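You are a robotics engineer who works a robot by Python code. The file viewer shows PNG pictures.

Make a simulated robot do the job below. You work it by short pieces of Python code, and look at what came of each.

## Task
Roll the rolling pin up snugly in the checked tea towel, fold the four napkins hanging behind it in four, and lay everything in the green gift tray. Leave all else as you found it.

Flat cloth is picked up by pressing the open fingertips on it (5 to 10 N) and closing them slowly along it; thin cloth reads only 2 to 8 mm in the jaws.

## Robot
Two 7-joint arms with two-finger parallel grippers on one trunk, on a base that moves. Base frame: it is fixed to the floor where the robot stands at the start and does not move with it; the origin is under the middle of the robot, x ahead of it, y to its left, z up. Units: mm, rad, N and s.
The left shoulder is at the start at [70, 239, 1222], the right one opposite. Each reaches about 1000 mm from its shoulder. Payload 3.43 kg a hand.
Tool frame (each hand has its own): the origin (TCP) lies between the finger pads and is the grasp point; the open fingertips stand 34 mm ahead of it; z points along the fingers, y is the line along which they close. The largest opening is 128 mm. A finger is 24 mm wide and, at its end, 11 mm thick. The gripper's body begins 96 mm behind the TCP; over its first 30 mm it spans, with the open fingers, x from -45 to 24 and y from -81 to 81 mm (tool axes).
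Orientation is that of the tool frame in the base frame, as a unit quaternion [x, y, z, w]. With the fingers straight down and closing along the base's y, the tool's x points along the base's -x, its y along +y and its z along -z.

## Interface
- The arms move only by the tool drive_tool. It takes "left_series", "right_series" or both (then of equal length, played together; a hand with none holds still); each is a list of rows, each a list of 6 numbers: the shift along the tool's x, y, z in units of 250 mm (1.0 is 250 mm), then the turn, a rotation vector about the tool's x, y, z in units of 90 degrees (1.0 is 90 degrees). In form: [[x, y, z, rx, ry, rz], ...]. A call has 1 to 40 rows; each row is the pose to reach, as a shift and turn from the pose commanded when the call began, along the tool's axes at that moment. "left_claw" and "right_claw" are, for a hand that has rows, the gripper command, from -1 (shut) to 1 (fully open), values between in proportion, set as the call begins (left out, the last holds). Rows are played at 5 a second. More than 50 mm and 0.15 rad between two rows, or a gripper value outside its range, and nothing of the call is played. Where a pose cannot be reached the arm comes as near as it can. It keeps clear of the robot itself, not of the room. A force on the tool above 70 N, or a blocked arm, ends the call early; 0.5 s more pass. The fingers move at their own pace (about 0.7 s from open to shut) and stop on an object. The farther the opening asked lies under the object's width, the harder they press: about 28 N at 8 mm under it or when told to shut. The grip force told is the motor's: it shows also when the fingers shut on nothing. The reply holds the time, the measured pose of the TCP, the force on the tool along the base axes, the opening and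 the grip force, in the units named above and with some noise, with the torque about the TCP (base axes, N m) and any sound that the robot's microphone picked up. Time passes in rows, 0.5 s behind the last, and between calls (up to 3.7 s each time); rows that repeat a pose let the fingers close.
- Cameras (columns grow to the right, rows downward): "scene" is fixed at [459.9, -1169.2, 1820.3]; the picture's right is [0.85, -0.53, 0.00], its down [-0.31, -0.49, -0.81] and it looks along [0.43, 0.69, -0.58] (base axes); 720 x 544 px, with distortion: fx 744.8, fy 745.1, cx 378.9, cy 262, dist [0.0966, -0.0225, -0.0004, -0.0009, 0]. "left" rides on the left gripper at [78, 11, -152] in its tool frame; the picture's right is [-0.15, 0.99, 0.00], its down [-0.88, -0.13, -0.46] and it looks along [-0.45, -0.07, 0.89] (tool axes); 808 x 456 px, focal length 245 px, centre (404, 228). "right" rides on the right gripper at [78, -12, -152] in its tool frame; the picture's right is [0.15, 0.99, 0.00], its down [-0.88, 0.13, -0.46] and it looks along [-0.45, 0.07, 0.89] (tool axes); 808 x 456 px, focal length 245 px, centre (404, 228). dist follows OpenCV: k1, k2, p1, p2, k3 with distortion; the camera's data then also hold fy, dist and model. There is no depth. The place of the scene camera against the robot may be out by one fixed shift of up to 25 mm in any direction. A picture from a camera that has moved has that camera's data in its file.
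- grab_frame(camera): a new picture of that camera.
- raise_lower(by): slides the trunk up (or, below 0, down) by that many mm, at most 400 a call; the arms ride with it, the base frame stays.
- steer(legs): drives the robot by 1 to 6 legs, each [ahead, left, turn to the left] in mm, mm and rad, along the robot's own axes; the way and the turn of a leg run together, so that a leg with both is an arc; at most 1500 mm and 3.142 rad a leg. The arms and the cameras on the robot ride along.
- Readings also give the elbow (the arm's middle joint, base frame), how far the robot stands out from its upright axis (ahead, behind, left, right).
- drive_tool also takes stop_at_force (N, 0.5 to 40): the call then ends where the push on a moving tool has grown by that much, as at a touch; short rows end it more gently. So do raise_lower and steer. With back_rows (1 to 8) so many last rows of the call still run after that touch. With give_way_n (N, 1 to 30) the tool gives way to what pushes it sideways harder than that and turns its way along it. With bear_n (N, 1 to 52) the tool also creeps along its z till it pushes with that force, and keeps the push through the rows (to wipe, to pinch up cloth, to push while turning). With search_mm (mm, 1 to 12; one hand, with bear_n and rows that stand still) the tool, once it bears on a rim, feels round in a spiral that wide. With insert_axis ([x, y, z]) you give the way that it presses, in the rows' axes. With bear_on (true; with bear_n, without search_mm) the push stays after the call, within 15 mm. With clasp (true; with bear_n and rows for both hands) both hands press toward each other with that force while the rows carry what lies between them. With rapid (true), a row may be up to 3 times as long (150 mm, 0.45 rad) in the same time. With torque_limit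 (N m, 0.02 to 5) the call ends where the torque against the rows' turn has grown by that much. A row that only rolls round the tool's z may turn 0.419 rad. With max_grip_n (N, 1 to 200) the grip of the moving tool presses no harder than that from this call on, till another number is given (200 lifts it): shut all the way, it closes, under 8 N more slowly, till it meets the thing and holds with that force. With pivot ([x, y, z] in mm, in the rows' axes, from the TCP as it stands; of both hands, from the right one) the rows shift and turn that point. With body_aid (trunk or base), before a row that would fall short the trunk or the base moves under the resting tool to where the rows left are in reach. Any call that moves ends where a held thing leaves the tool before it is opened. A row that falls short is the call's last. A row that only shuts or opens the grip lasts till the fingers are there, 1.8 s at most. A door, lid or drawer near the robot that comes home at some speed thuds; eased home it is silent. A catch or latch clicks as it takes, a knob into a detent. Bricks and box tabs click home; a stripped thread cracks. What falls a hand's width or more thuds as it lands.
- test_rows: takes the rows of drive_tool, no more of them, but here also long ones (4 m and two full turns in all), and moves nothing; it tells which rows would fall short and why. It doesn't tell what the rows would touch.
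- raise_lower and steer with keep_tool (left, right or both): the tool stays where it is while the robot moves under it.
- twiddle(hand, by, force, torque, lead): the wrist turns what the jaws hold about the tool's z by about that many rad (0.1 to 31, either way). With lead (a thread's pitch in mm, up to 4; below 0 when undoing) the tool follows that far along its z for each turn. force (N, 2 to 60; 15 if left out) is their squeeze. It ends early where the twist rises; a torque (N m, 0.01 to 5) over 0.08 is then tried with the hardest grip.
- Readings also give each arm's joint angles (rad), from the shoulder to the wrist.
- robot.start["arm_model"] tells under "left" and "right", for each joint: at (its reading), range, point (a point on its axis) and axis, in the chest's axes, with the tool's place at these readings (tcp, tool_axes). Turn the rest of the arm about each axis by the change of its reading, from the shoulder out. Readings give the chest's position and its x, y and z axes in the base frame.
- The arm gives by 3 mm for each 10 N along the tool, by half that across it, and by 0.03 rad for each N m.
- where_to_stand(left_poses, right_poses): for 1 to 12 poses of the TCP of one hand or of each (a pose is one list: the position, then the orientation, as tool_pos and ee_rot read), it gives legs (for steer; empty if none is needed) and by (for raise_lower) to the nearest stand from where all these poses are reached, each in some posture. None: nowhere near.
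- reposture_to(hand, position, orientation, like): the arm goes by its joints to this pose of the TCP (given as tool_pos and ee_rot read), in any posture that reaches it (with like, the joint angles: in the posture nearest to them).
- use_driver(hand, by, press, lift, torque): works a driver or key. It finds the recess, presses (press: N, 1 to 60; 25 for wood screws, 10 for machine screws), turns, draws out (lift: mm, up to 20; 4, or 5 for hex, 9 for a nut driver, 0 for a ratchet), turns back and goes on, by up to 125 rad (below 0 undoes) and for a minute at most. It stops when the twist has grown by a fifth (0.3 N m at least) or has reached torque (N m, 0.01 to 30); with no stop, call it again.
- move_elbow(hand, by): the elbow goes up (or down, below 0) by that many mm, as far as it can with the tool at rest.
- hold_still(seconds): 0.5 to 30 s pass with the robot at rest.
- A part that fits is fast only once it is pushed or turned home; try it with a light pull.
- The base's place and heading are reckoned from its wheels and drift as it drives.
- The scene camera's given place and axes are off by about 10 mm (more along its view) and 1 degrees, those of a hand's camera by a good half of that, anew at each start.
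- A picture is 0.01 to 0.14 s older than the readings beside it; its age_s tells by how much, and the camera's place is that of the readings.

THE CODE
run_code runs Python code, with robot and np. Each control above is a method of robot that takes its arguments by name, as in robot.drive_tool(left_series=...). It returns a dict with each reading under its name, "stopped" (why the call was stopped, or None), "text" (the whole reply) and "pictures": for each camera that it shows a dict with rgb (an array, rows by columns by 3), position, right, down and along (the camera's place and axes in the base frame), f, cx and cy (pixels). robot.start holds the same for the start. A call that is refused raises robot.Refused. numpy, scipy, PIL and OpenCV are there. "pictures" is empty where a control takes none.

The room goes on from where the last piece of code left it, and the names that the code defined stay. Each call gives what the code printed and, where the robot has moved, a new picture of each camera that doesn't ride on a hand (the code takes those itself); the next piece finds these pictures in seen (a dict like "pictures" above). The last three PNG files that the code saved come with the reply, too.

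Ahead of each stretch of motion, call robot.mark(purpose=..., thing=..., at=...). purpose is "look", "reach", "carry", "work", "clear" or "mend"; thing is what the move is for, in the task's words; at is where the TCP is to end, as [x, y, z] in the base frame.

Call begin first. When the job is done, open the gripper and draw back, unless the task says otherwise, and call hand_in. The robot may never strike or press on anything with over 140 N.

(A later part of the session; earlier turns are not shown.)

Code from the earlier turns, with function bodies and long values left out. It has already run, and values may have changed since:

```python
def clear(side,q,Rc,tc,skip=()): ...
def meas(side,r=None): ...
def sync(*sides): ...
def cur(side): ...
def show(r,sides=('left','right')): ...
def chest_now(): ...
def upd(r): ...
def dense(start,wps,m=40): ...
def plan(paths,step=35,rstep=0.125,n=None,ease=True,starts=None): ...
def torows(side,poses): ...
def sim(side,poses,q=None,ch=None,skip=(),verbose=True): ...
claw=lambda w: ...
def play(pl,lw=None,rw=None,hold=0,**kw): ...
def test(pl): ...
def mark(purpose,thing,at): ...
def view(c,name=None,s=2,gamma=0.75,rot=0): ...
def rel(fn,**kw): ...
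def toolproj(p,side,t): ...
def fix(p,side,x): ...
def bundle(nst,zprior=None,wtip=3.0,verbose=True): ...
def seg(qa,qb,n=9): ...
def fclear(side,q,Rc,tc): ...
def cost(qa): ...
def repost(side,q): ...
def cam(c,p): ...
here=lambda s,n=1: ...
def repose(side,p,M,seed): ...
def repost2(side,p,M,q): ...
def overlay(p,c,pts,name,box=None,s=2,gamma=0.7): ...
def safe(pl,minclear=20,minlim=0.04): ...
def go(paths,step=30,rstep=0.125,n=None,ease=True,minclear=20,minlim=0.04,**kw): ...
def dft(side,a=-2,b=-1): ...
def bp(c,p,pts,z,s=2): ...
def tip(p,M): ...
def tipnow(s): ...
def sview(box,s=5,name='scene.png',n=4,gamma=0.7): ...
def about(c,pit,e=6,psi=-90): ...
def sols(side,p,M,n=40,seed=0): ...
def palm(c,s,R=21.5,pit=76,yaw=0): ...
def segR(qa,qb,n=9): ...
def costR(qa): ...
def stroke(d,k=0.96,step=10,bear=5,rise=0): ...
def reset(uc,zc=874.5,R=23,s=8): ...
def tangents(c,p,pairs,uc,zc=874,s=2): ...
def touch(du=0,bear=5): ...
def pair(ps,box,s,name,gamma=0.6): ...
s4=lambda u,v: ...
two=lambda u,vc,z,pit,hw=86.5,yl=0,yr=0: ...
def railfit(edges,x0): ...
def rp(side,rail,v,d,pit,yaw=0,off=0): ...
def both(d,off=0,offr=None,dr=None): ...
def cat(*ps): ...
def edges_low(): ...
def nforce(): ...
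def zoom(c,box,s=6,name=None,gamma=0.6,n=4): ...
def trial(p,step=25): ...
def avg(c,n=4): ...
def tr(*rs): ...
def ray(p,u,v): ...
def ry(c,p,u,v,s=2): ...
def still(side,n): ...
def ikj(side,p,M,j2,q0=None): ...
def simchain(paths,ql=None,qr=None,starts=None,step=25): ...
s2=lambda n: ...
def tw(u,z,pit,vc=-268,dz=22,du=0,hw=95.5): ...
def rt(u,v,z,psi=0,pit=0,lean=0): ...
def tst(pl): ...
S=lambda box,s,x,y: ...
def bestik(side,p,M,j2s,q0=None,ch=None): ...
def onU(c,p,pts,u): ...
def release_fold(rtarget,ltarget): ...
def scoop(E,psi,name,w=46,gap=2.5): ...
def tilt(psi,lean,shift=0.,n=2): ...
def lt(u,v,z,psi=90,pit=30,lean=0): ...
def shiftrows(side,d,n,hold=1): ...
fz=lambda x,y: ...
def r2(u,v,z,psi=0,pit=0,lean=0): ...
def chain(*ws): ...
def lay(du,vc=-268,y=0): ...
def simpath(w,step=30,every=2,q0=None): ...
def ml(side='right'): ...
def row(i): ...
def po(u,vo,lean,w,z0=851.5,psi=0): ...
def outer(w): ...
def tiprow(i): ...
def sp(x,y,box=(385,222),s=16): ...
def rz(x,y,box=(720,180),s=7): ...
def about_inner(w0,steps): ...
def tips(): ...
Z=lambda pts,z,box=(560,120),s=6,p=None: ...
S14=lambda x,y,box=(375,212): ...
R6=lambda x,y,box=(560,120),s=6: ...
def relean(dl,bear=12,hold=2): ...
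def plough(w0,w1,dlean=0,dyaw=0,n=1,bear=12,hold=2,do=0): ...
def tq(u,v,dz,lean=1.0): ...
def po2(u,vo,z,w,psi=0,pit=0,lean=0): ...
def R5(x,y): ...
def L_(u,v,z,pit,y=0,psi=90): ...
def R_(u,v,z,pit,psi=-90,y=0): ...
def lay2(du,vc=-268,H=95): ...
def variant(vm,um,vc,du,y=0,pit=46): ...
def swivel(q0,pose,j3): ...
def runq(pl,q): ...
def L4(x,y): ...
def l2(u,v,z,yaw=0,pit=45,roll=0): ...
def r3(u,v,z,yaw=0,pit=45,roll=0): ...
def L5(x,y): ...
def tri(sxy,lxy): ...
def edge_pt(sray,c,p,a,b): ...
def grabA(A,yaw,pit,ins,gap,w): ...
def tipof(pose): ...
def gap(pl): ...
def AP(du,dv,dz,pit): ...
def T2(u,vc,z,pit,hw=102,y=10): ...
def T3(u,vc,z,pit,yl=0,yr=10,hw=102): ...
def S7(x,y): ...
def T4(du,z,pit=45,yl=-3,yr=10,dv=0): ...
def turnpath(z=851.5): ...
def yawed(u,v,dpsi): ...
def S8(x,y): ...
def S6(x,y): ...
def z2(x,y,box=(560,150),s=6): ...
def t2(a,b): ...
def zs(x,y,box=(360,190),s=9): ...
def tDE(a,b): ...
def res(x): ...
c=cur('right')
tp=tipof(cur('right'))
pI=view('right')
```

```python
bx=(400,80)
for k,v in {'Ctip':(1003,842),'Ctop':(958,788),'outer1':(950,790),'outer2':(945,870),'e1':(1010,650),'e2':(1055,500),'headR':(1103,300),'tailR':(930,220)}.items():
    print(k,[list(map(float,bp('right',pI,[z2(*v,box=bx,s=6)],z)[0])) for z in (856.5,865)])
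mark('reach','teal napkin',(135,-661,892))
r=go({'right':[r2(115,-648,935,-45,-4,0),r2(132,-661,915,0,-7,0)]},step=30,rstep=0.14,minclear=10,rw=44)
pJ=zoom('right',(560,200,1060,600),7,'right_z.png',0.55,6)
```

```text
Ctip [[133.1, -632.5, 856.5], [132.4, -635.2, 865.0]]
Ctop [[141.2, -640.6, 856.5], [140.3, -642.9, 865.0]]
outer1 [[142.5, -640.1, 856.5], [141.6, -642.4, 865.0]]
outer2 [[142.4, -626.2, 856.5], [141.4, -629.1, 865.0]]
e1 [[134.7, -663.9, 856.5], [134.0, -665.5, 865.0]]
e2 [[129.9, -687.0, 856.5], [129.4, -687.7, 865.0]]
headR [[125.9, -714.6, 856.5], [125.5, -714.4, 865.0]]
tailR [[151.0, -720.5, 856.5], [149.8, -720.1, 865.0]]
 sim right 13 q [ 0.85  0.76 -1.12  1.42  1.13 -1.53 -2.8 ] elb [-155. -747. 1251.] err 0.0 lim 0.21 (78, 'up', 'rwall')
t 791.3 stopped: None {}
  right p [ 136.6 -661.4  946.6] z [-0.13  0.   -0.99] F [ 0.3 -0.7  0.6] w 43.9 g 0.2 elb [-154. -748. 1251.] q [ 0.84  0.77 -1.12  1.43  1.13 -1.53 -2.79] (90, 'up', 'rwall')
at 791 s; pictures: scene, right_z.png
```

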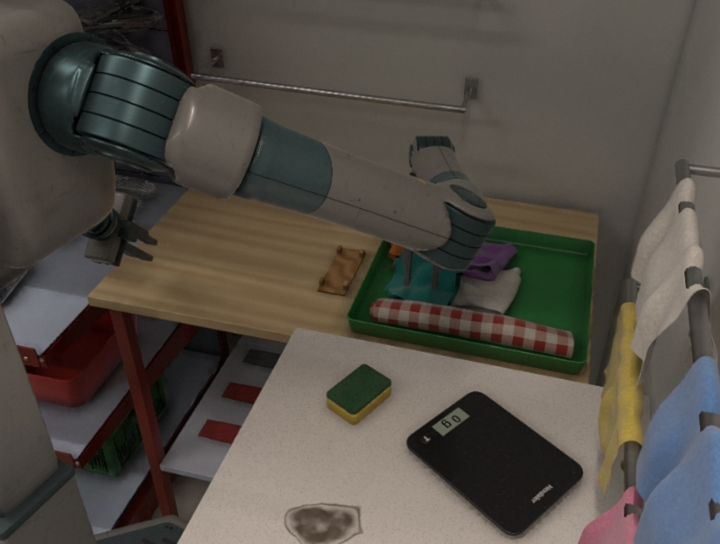

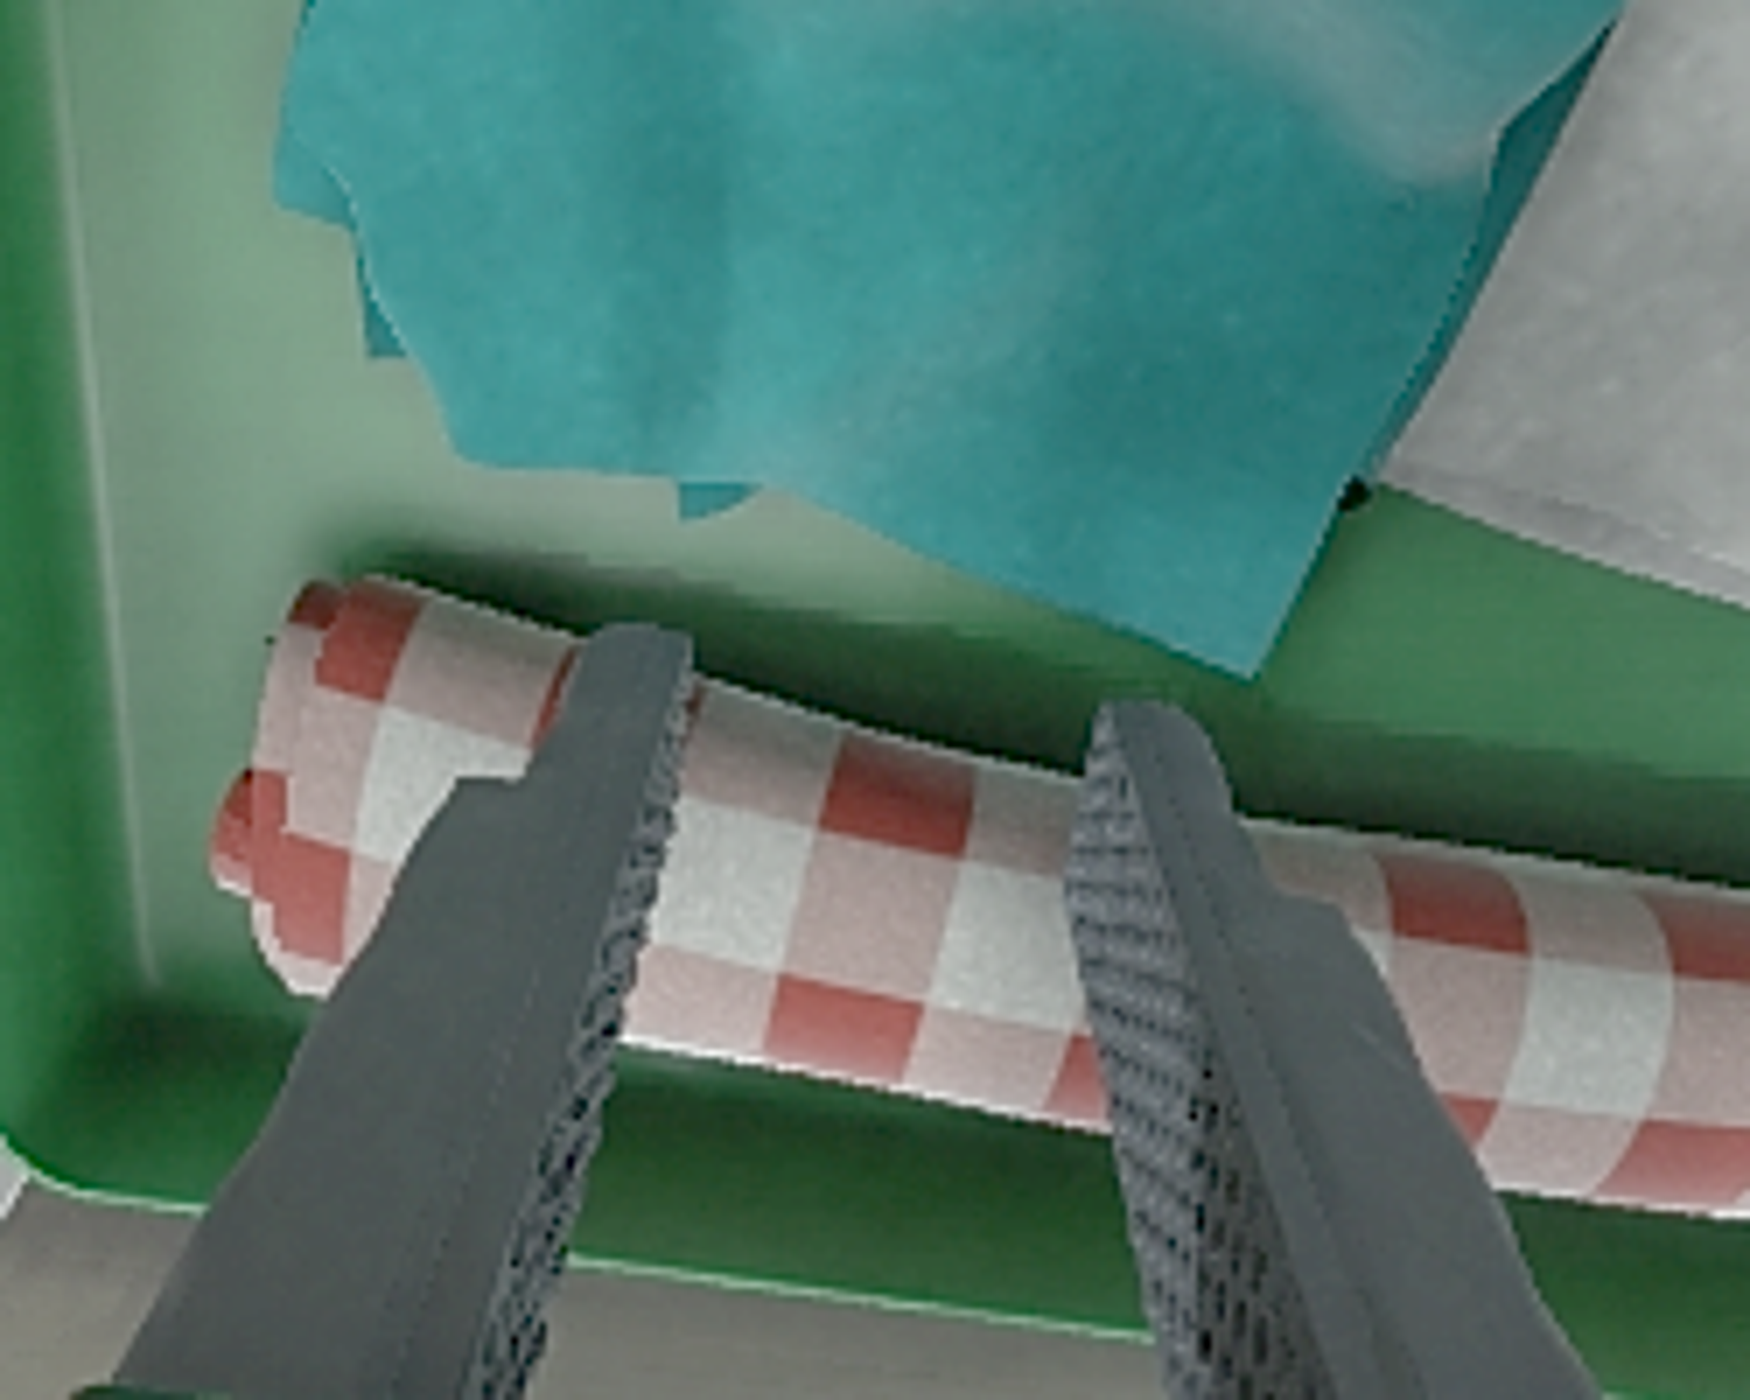

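```python
def tIJ(a,b): return tr(ry('right',pI,*z2(*a,box=(400,80),s=6)),ry('right',pJ,*z2(*b,box=(560,200),s=7)))
print('Ctip',tIJ((1003,842),(683,520)))
print('outer kink',tIJ((950,790),(770,485)))
print('headR',tIJ((1103,300),(1253,680)))
for k,v in {'Ctip':(683,520),'lb':(680,483),'rb':(760,485),'A':(368,357),'B':(277,205),'D1':(460,458)}.items():
    print(k,[list(map(float,bp('right',pJ,[z2(*v,box=(560,200),s=7)],z)[0])) for z in (856.5,865)])
```

```text
Ctip (array([ 133.1, -632.3,  855.5]), [0.1, 0.1])
outer kink (array([ 142.3, -642.8,  862.5]), [1.1, 1.1])
headR (array([ 125.6, -714.3,  861.9]), [0.1, 0.1])
Ctip [[133.6, -632.4, 856.5], [137.2, -633.1, 865.0]]
lb [[138.8, -631.5, 856.5], [142.2, -632.2, 865.0]]
rb [[140.3, -642.2, 856.5], [143.7, -642.5, 865.0]]
A [[149.1, -589.6, 856.5], [152.1, -591.9, 865.0]]
B [[166.4, -578.5, 856.5], [168.8, -581.2, 865.0]]
D1 [[137.4, -601.8, 856.5], [140.8, -603.6, 865.0]]
at 791 s; pictures: none, as the robot has not moved
```

```python
r=go({'right':[r2(136,-663,905,0,-10,-0.5),r2(128.8,-663,864.5,0,-10,-0.5)]},step=14,minclear=0,rw=50)
row(-1)
pJ=zoom('right',(600,240,1040,520),8,'right_z.png',0.55,6)
```

```text
sim right 5 q [ 0.82  0.69 -1.15  1.26  1.11 -1.48 -2.86] elb [-141. -724. 1231.] err 0.0 lim 0.14 (83, 'body', 'tray')
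t 792.9 stopped: None {}
  right p [ 135.2 -663.2  896.1] z [-0.18 -0.01 -0.98] F [ 0.1 -0.9  0.8] w 49.9 g 0.0 elb [-139. -725. 1231.] q [ 0.82  0.69 -1.15  1.27  1.1  -1.49 -2.85] (84, 'body', 'tray')
-1 0 [ 135.2 -663.2  896.1] lean -0.56 pit -10.5 psi -0.0 F [ 0.1 -0.9  0.8] T [ 0.149 -0.015 -0.01 ] w 49.9 g 0.0
at 793 s; pictures: scene, right_z.png
```

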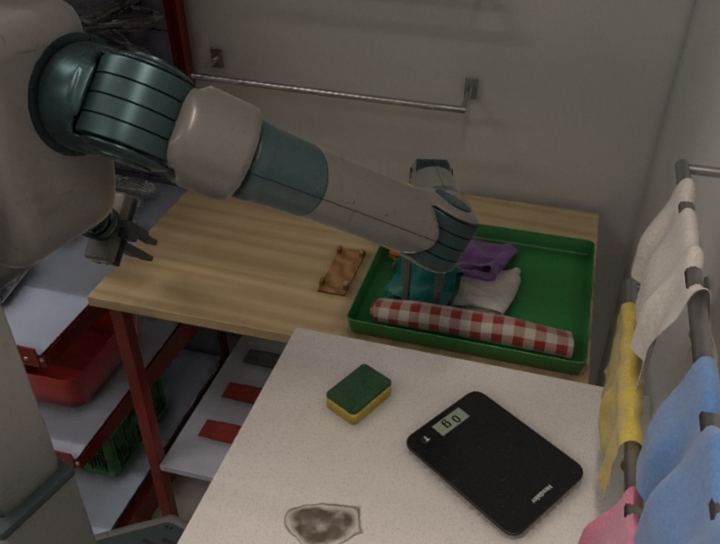

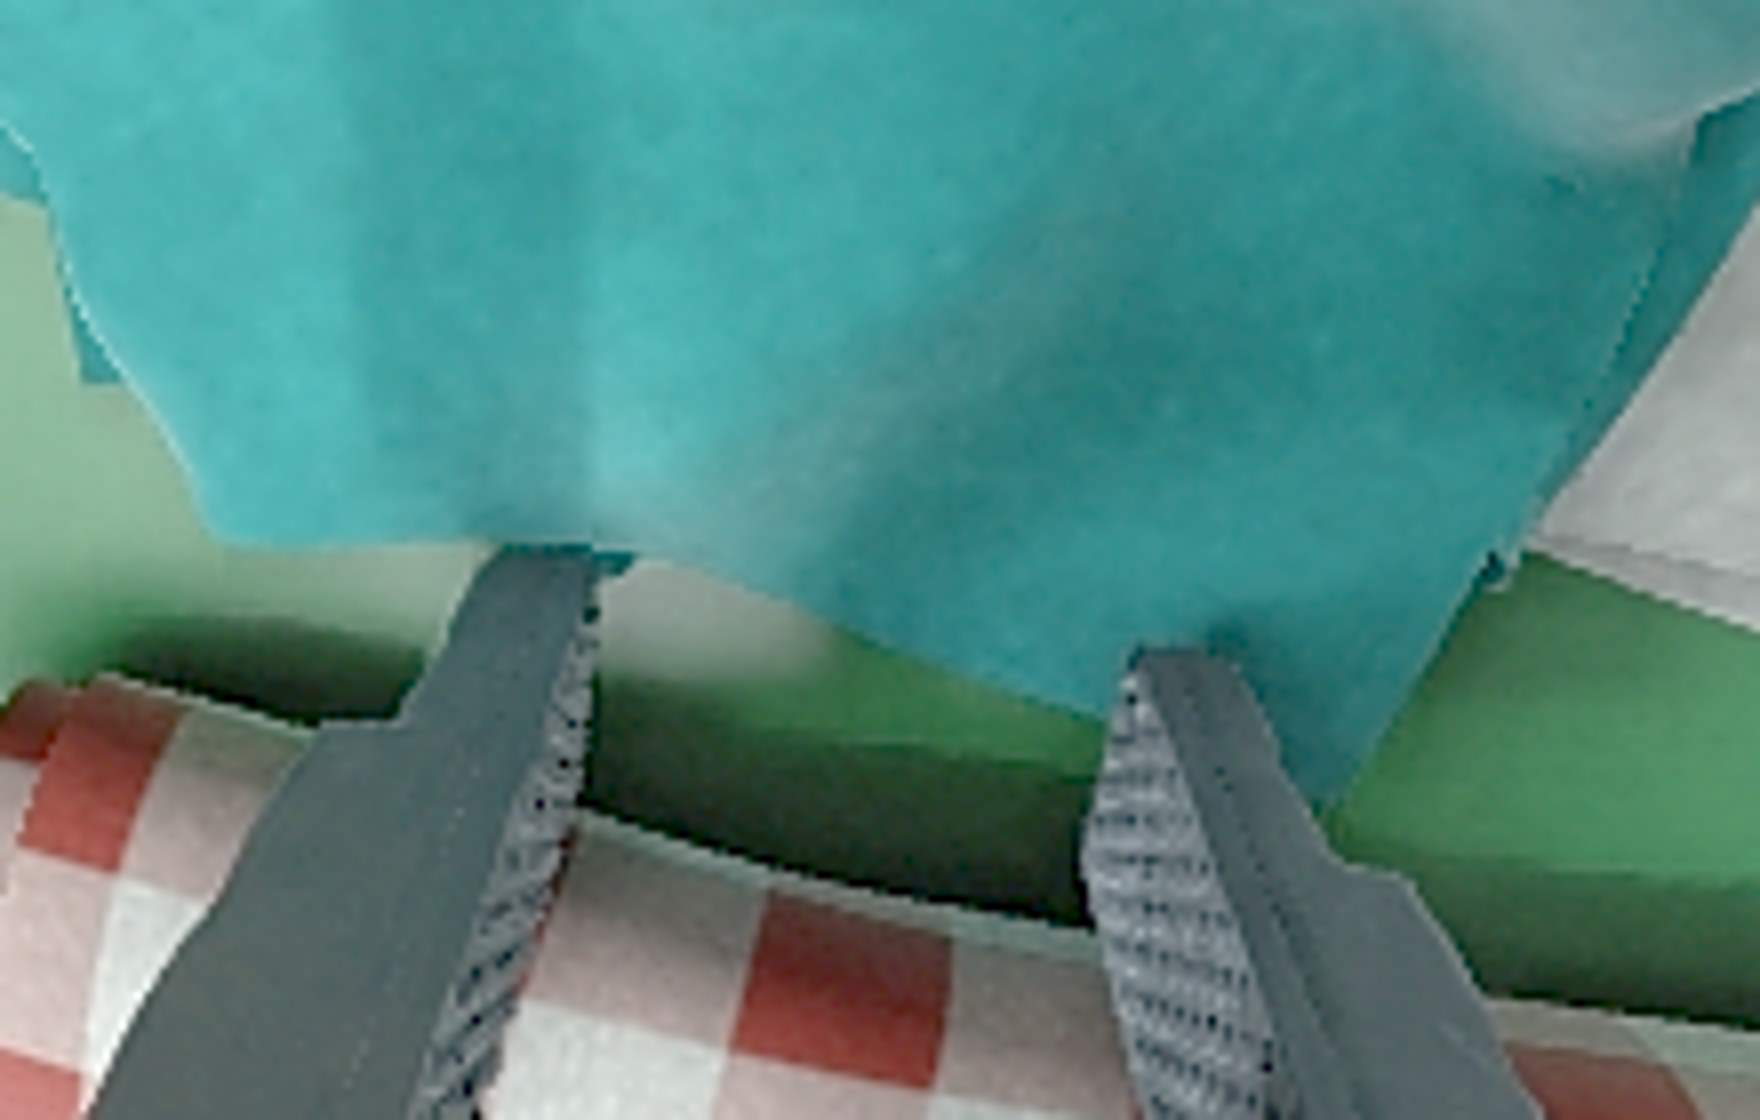

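```python
mark('work','teal napkin',(137,-640,892))
r=play(still('right',10),bear_n=7)
row(-1);dft('right')
pJ=zoom('right',(600,240,1040,520),8,'right_z.png',0.55,6)
```

```text
t 795.0 stopped: None {}
  right p [ 133.9 -663.2  891.2] z [-0.18 -0.01 -0.98] F [ 0.1 -0.4  7.1] w 49.9 g 0.0 elb [-140. -724. 1229.] q [ 0.82  0.69 -1.16  1.26  1.1  -1.48 -2.86] (80, 'body', 'tray')
-1 0 [ 133.9 -663.2  891.2] lean -0.71 pit -10.44 psi -0.0 F [ 0.1 -0.4  7.1] T [ 0.087 -0.039  0.   ] w 49.9 g 0.0
right dF [-0.   0.6  6.3] dT [-0.063 -0.024  0.01 ] centre of pressure u,v 3.9 -13.0
at 795 s; pictures: scene, right_z.png
```

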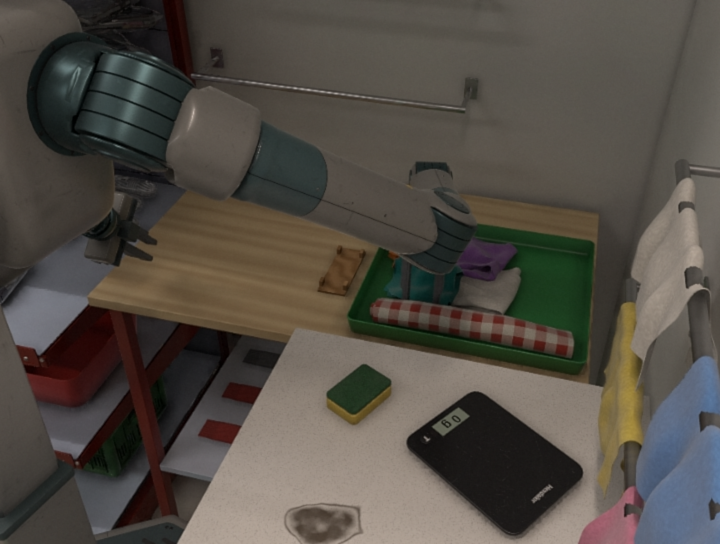

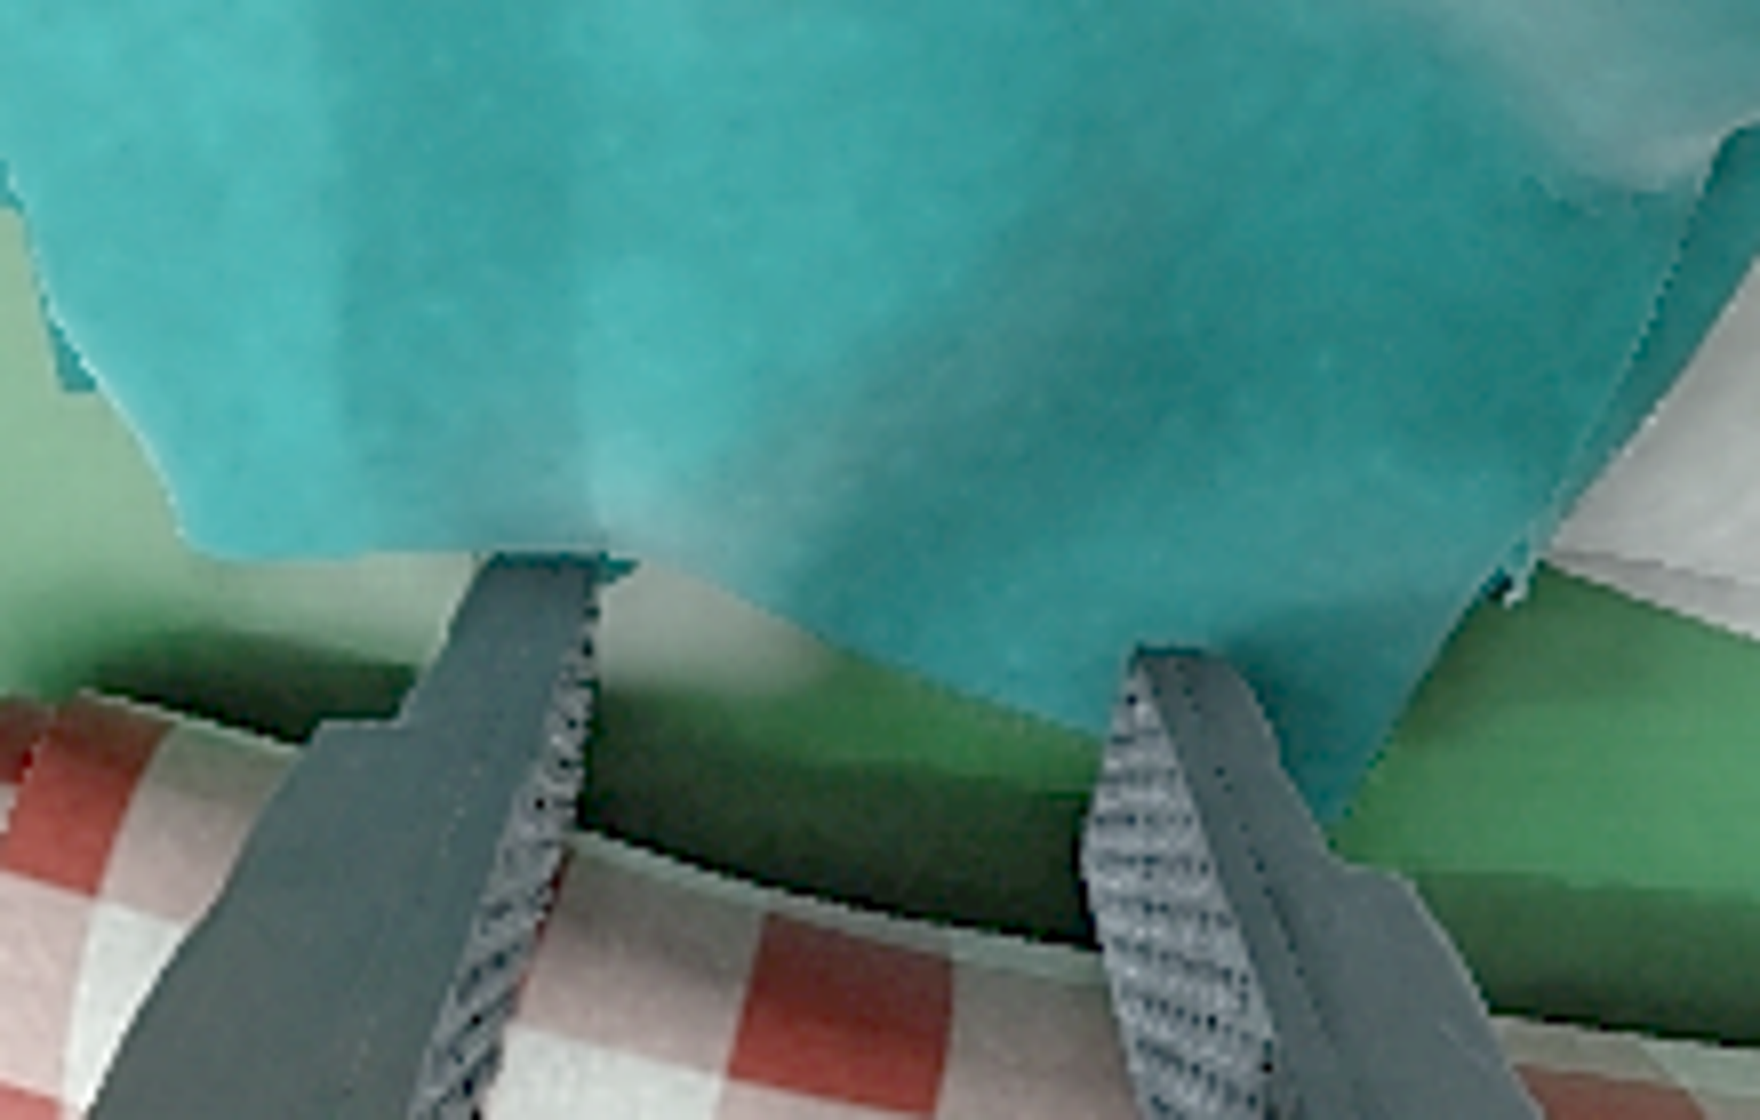

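```python
c=cur('right')
r=play({'right':[(c[0]+np.array([0.7,0,0]),c[1])]*3},bear_n=7,rw=68)
row(-1)
pJ=zoom('right',(560,180,1120,520),6,'right_z.png',0.55,6)
```

```text
t 796.0 stopped: None {}
  right p [ 134.3 -663.4  891.2] z [-0.18 -0.01 -0.98] F [-0.7 -1.   7.8] w 67.7 g 0.0 elb [-139. -723. 1229.] q [ 0.82  0.69 -1.16  1.26  1.1  -1.48 -2.86] (79, 'body', 'tray')
-1 0 [ 134.3 -663.4  891.2] lean -0.6 pit -10.4 psi -0.0 F [-0.7 -1.   7.8] T [ 0.2   -0.034 -0.02 ] w 67.7 g 0.0
at 796 s; pictures: scene, right_z.png
```

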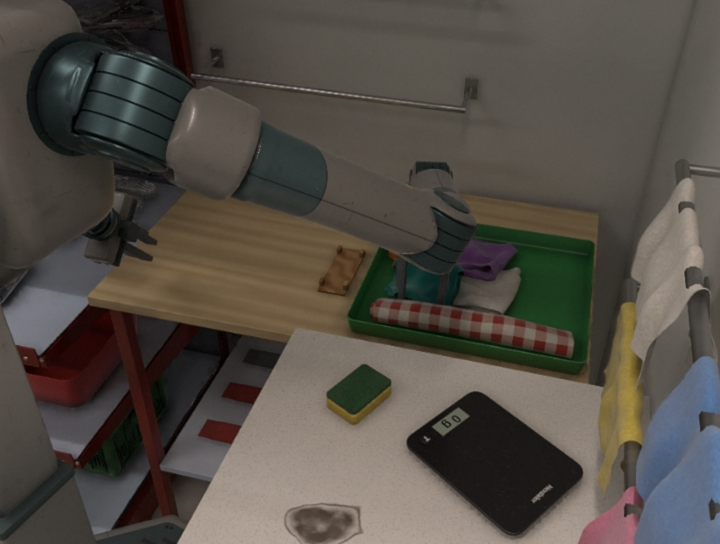

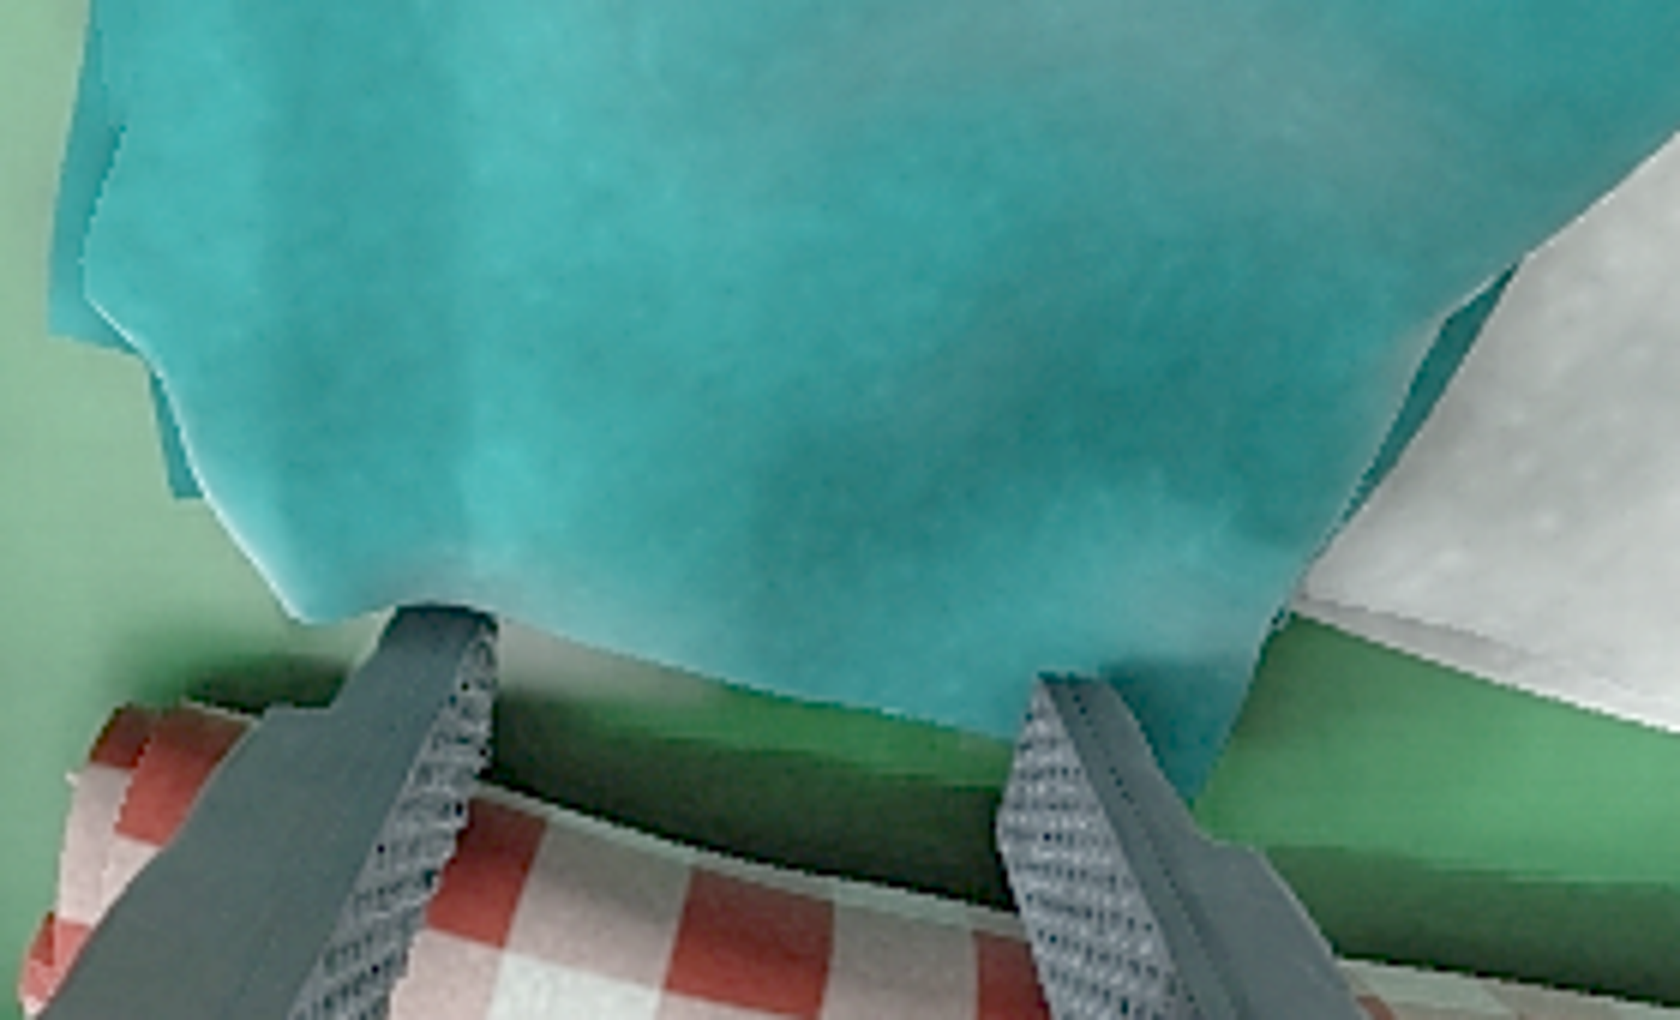

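```python
c=cur('right')
r=play({'right':[(c[0]+np.array([0.7,0,0]),c[1])]*3},bear_n=7,rw=86)
row(-1)
pJ=zoom('right',(560,180,1120,520),6,'right_z.png',0.55,6)
pS=sview((360,230,480,330),11)
```

```text
t 797.0 stopped: None {}
  right p [ 135.  -663.4  891.2] z [-0.18 -0.01 -0.98] F [-1.  -1.4  7.1] w 85.6 g 0.0 elb [-139. -723. 1229.] q [ 0.82  0.69 -1.15  1.25  1.1  -1.48 -2.86] (80, 'body', 'tray')
-1 0 [ 135.  -663.4  891.2] lean -0.46 pit -10.46 psi 0.0 F [-1.  -1.4  7.1] T [ 0.235 -0.039 -0.03 ] w 85.6 g 0.0
at 797 s; pictures: scene, right_z.png, scene.png
```

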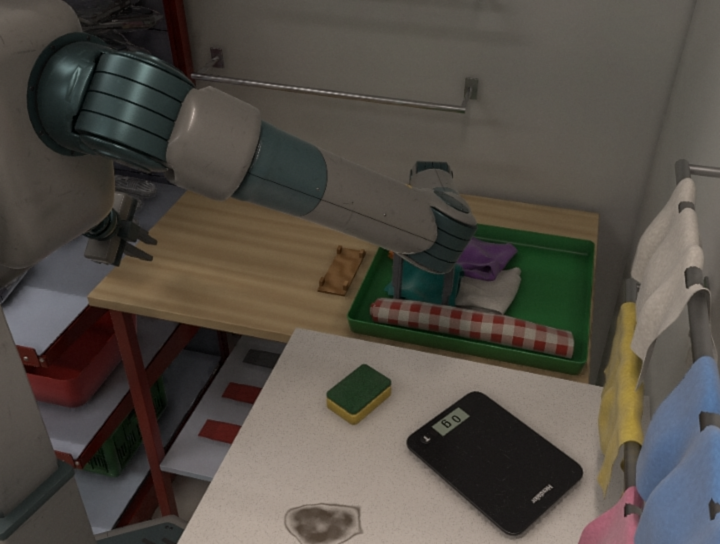

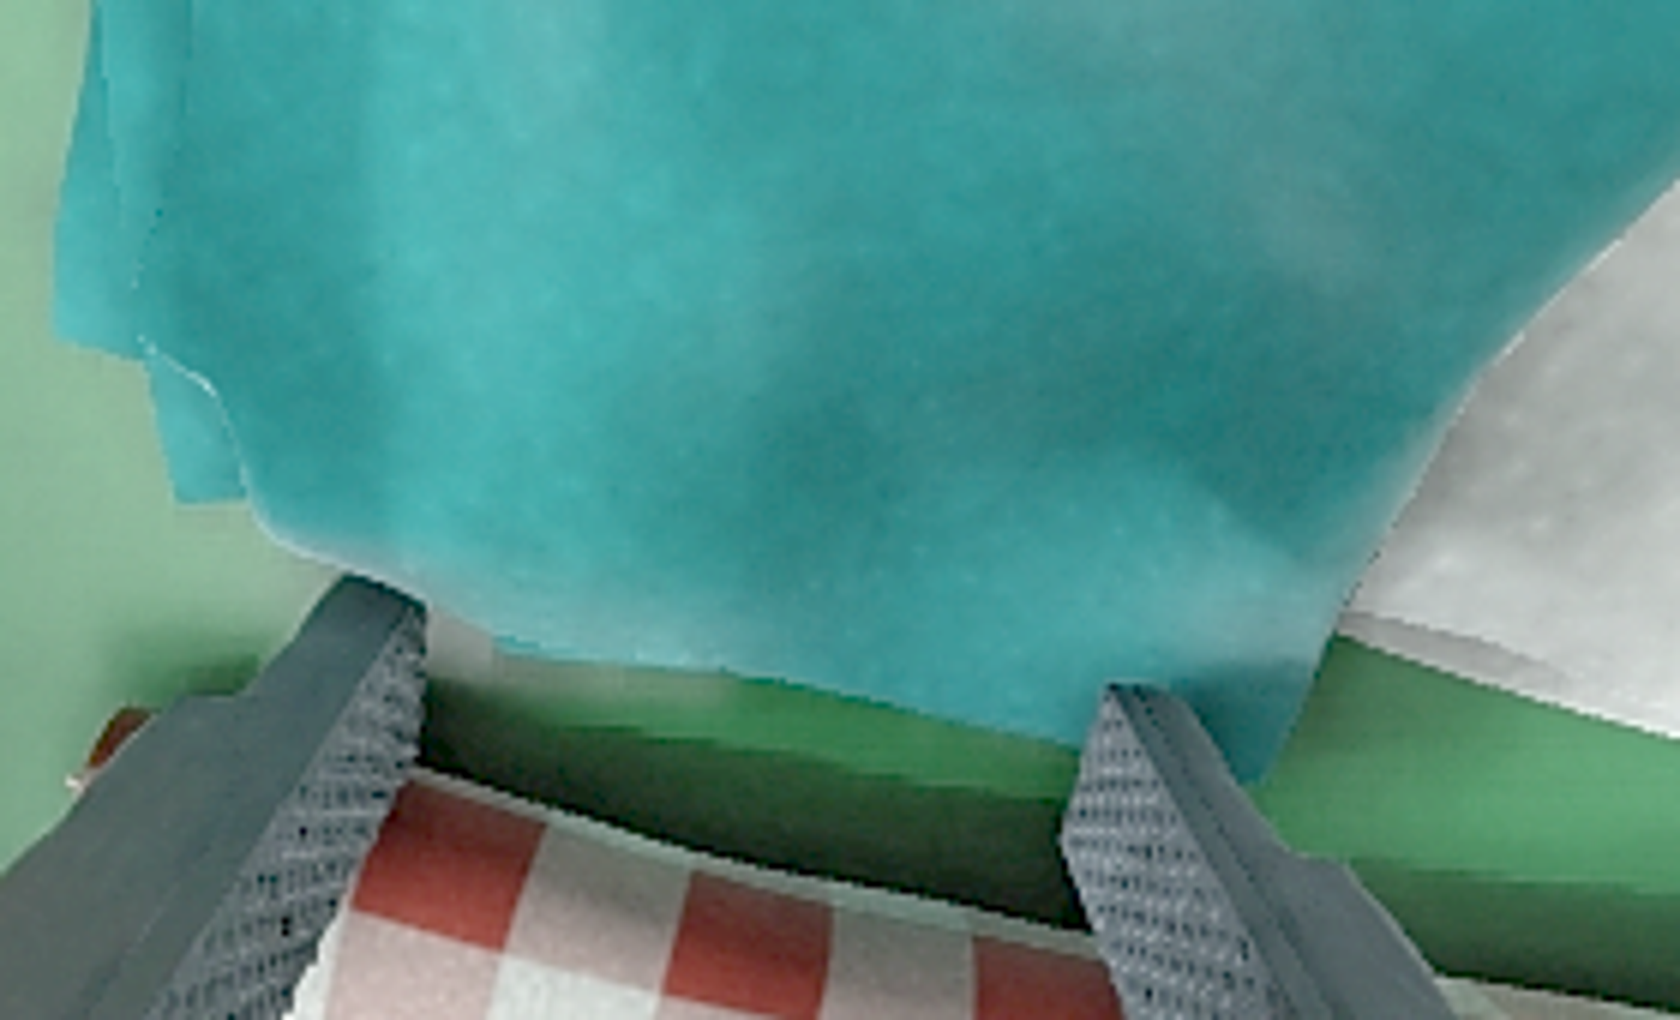

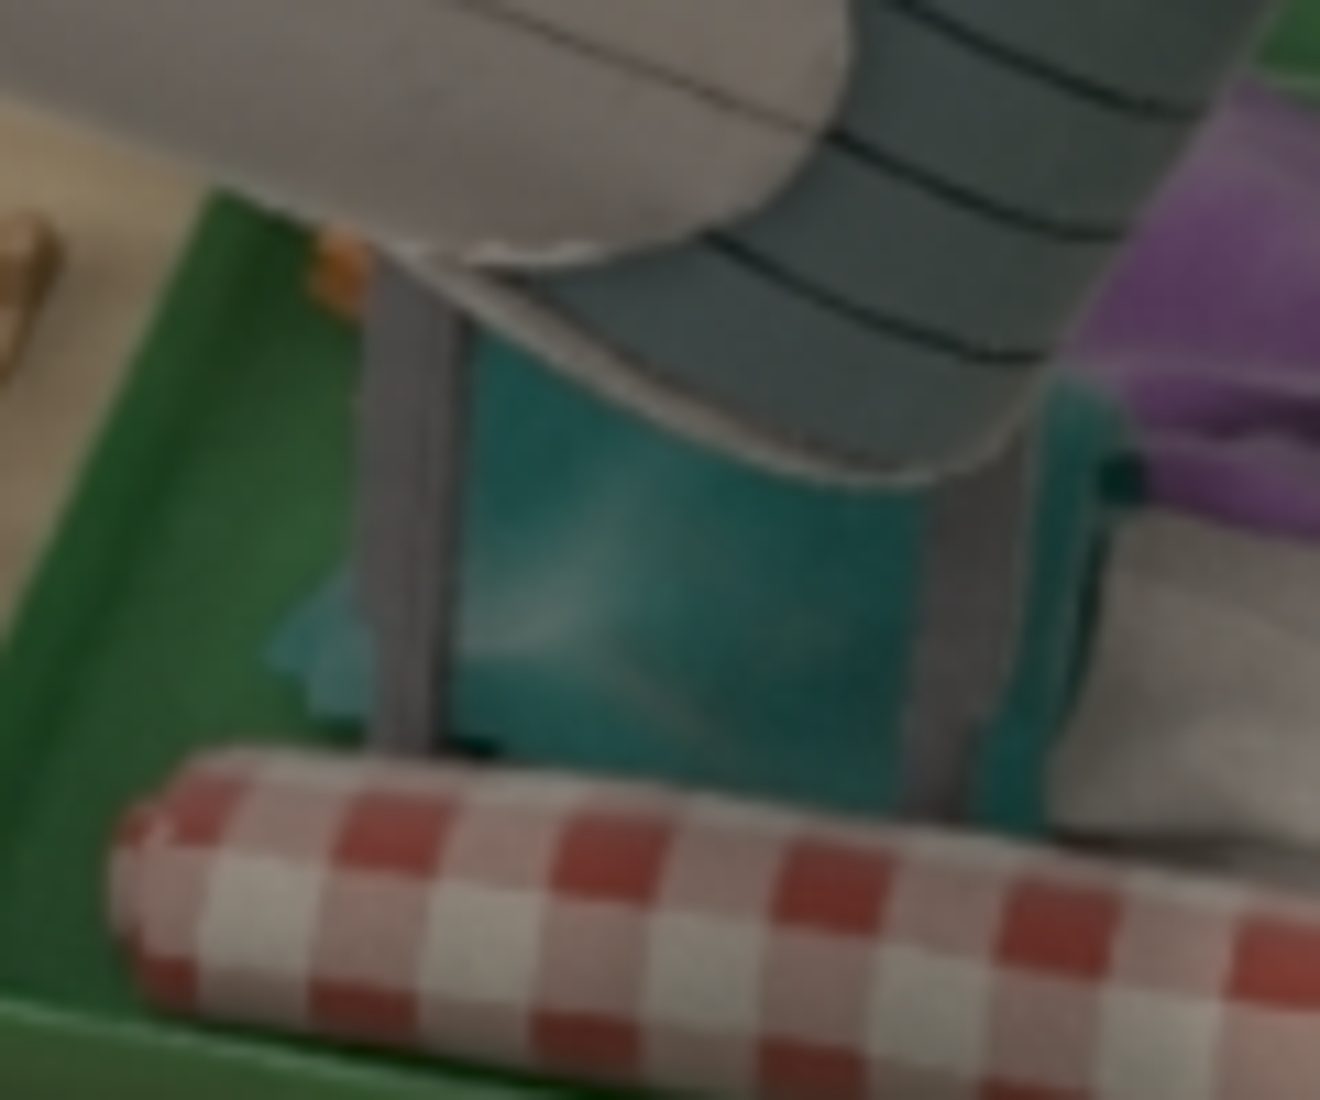

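```python
print(bp('right',pJ,[z2(497,652,box=(560,180),s=6),z2(730,672,box=(560,180),s=6)],857))
tp=tipof(cur('right'))
pz=r2(tp[0]+1,tp[1],tp[2]+1.4,0,-10.4,1.3)
r=play({'right':[pz]*4},bear_n=4)
row(-1)
r=play(still('right',3),bear_n=4,rw=60)
row(-1)
pJ=zoom('right',(560,180,1120,520),6,'right_z.png',0.55,6)
```

```text
[[ 132.5 -630.   857. ]
 [ 134.6 -659.7  857. ]]
t 798.0 stopped: None {}
  right p [ 136.5 -664.1  892.4] z [-0.18  0.02 -0.98] F [-1.  -0.5  4. ] w 85.7 g 0.0 elb [-139. -723. 1229.] q [ 0.82  0.69 -1.14  1.24  1.13 -1.48 -2.88] (80, 'body', 'tray')
-1 0 [ 136.5 -664.1  892.4] lean 1.01 pit -10.39 psi -0.0 F [-1.  -0.5  4. ] T [-0.004 -0.064 -0.05 ] w 85.7 g 0.0
t 799.6 stopped: None {}
  right p [ 136.5 -664.7  892.2] z [-0.18  0.02 -0.98] F [-0.5 -2.1  4.4] w 58.3 g 0.2 elb [-141. -725. 1229.] q [ 0.81  0.69 -1.14  1.24  1.13 -1.47 -2.88] (81, 'body', 'tray')
-1 0 [ 136.5 -664.7  892.2] lean 1.25 pit -10.06 psi -0.0 F [-0.5 -2.1  4.4] T [ 0.1  -0.01 -0.07] w 58.3 g 0.2
at 800 s; pictures: scene, right_z.png
```

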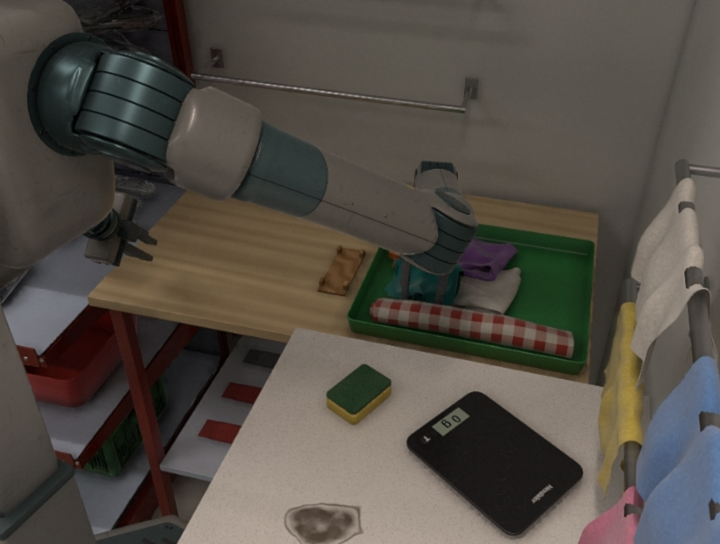

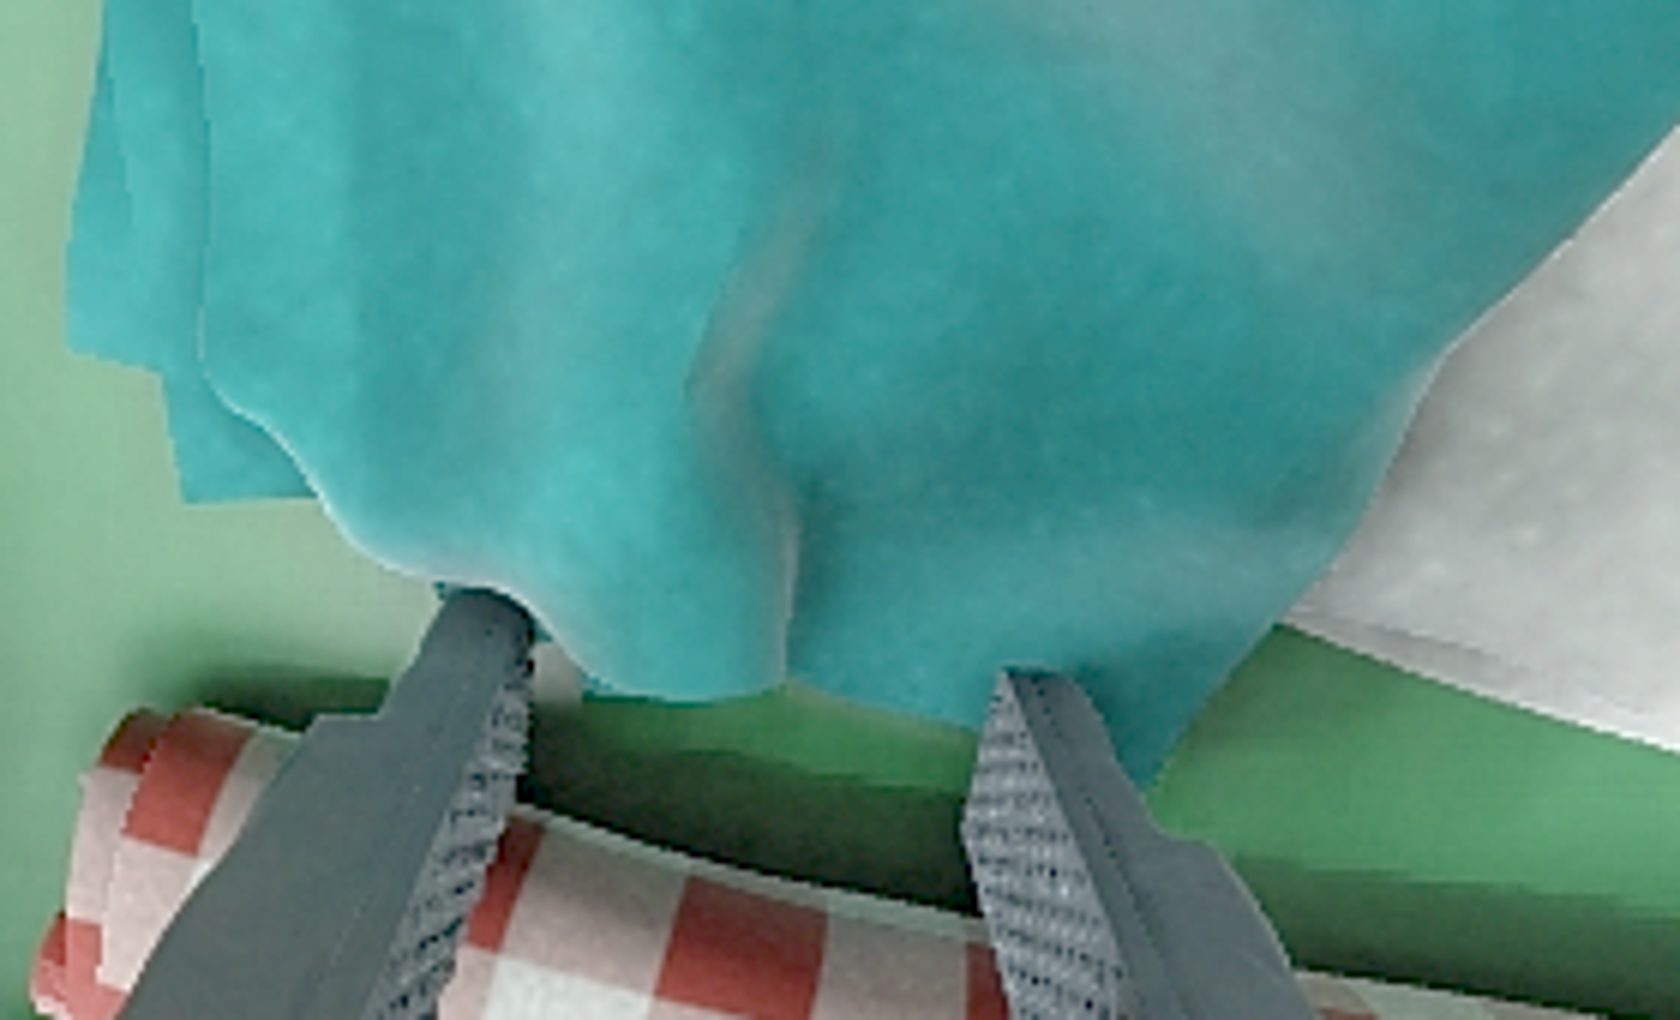

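```python
tp=tipof(cur('right'))
pz=r2(tp[0]-0.5,tp[1],tp[2]-1.2,0,-10.2,-0.9)
r=play({'right':[pz]*5},bear_n=7)
row(-1)
c=cur('right')
r=play({'right':[(c[0]+np.array([0.3*i,2.5*i,0]),c[1]) for i in (1,2,3,3)]},bear_n=7,rw=88)
row(-1)
pJ=zoom('right',(540,180,1120,520),6,'right_z.png',0.55,6)
```

```text
t 801.0 stopped: None {}
  right p [ 136.2 -662.9  891.2] z [-0.17 -0.01 -0.98] F [-0.1 -0.3  8.1] w 58.3 g 0.0 elb [-139. -723. 1229.] q [ 0.82  0.69 -1.15  1.26  1.1  -1.48 -2.86] (80, 'body', 'tray')
-1 0 [ 136.2 -662.9  891.2] lean -0.78 pit -9.98 psi 0.0 F [-0.1 -0.3  8.1] T [ 0.196  0.051 -0.01 ] w 58.3 g 0.0
t 802.2 stopped: None {}
  right p [ 137.1 -656.2  891.3] z [-0.18 -0.01 -0.98] F [ 0.4 -3.2  8.6] w 88.1 g 0.1 elb [-137. -720. 1227.] q [ 0.82  0.68 -1.16  1.26  1.1  -1.49 -2.85] (80, 'body', 'tray')
-1 0 [ 137.1 -656.2  891.3] lean -0.6 pit -10.4 psi -0.0 F [ 0.4 -3.2  8.6] T [ 0.427 -0.052 -0.07 ] w 88.1 g 0.1
at 802 s; pictures: scene, right_z.png
```

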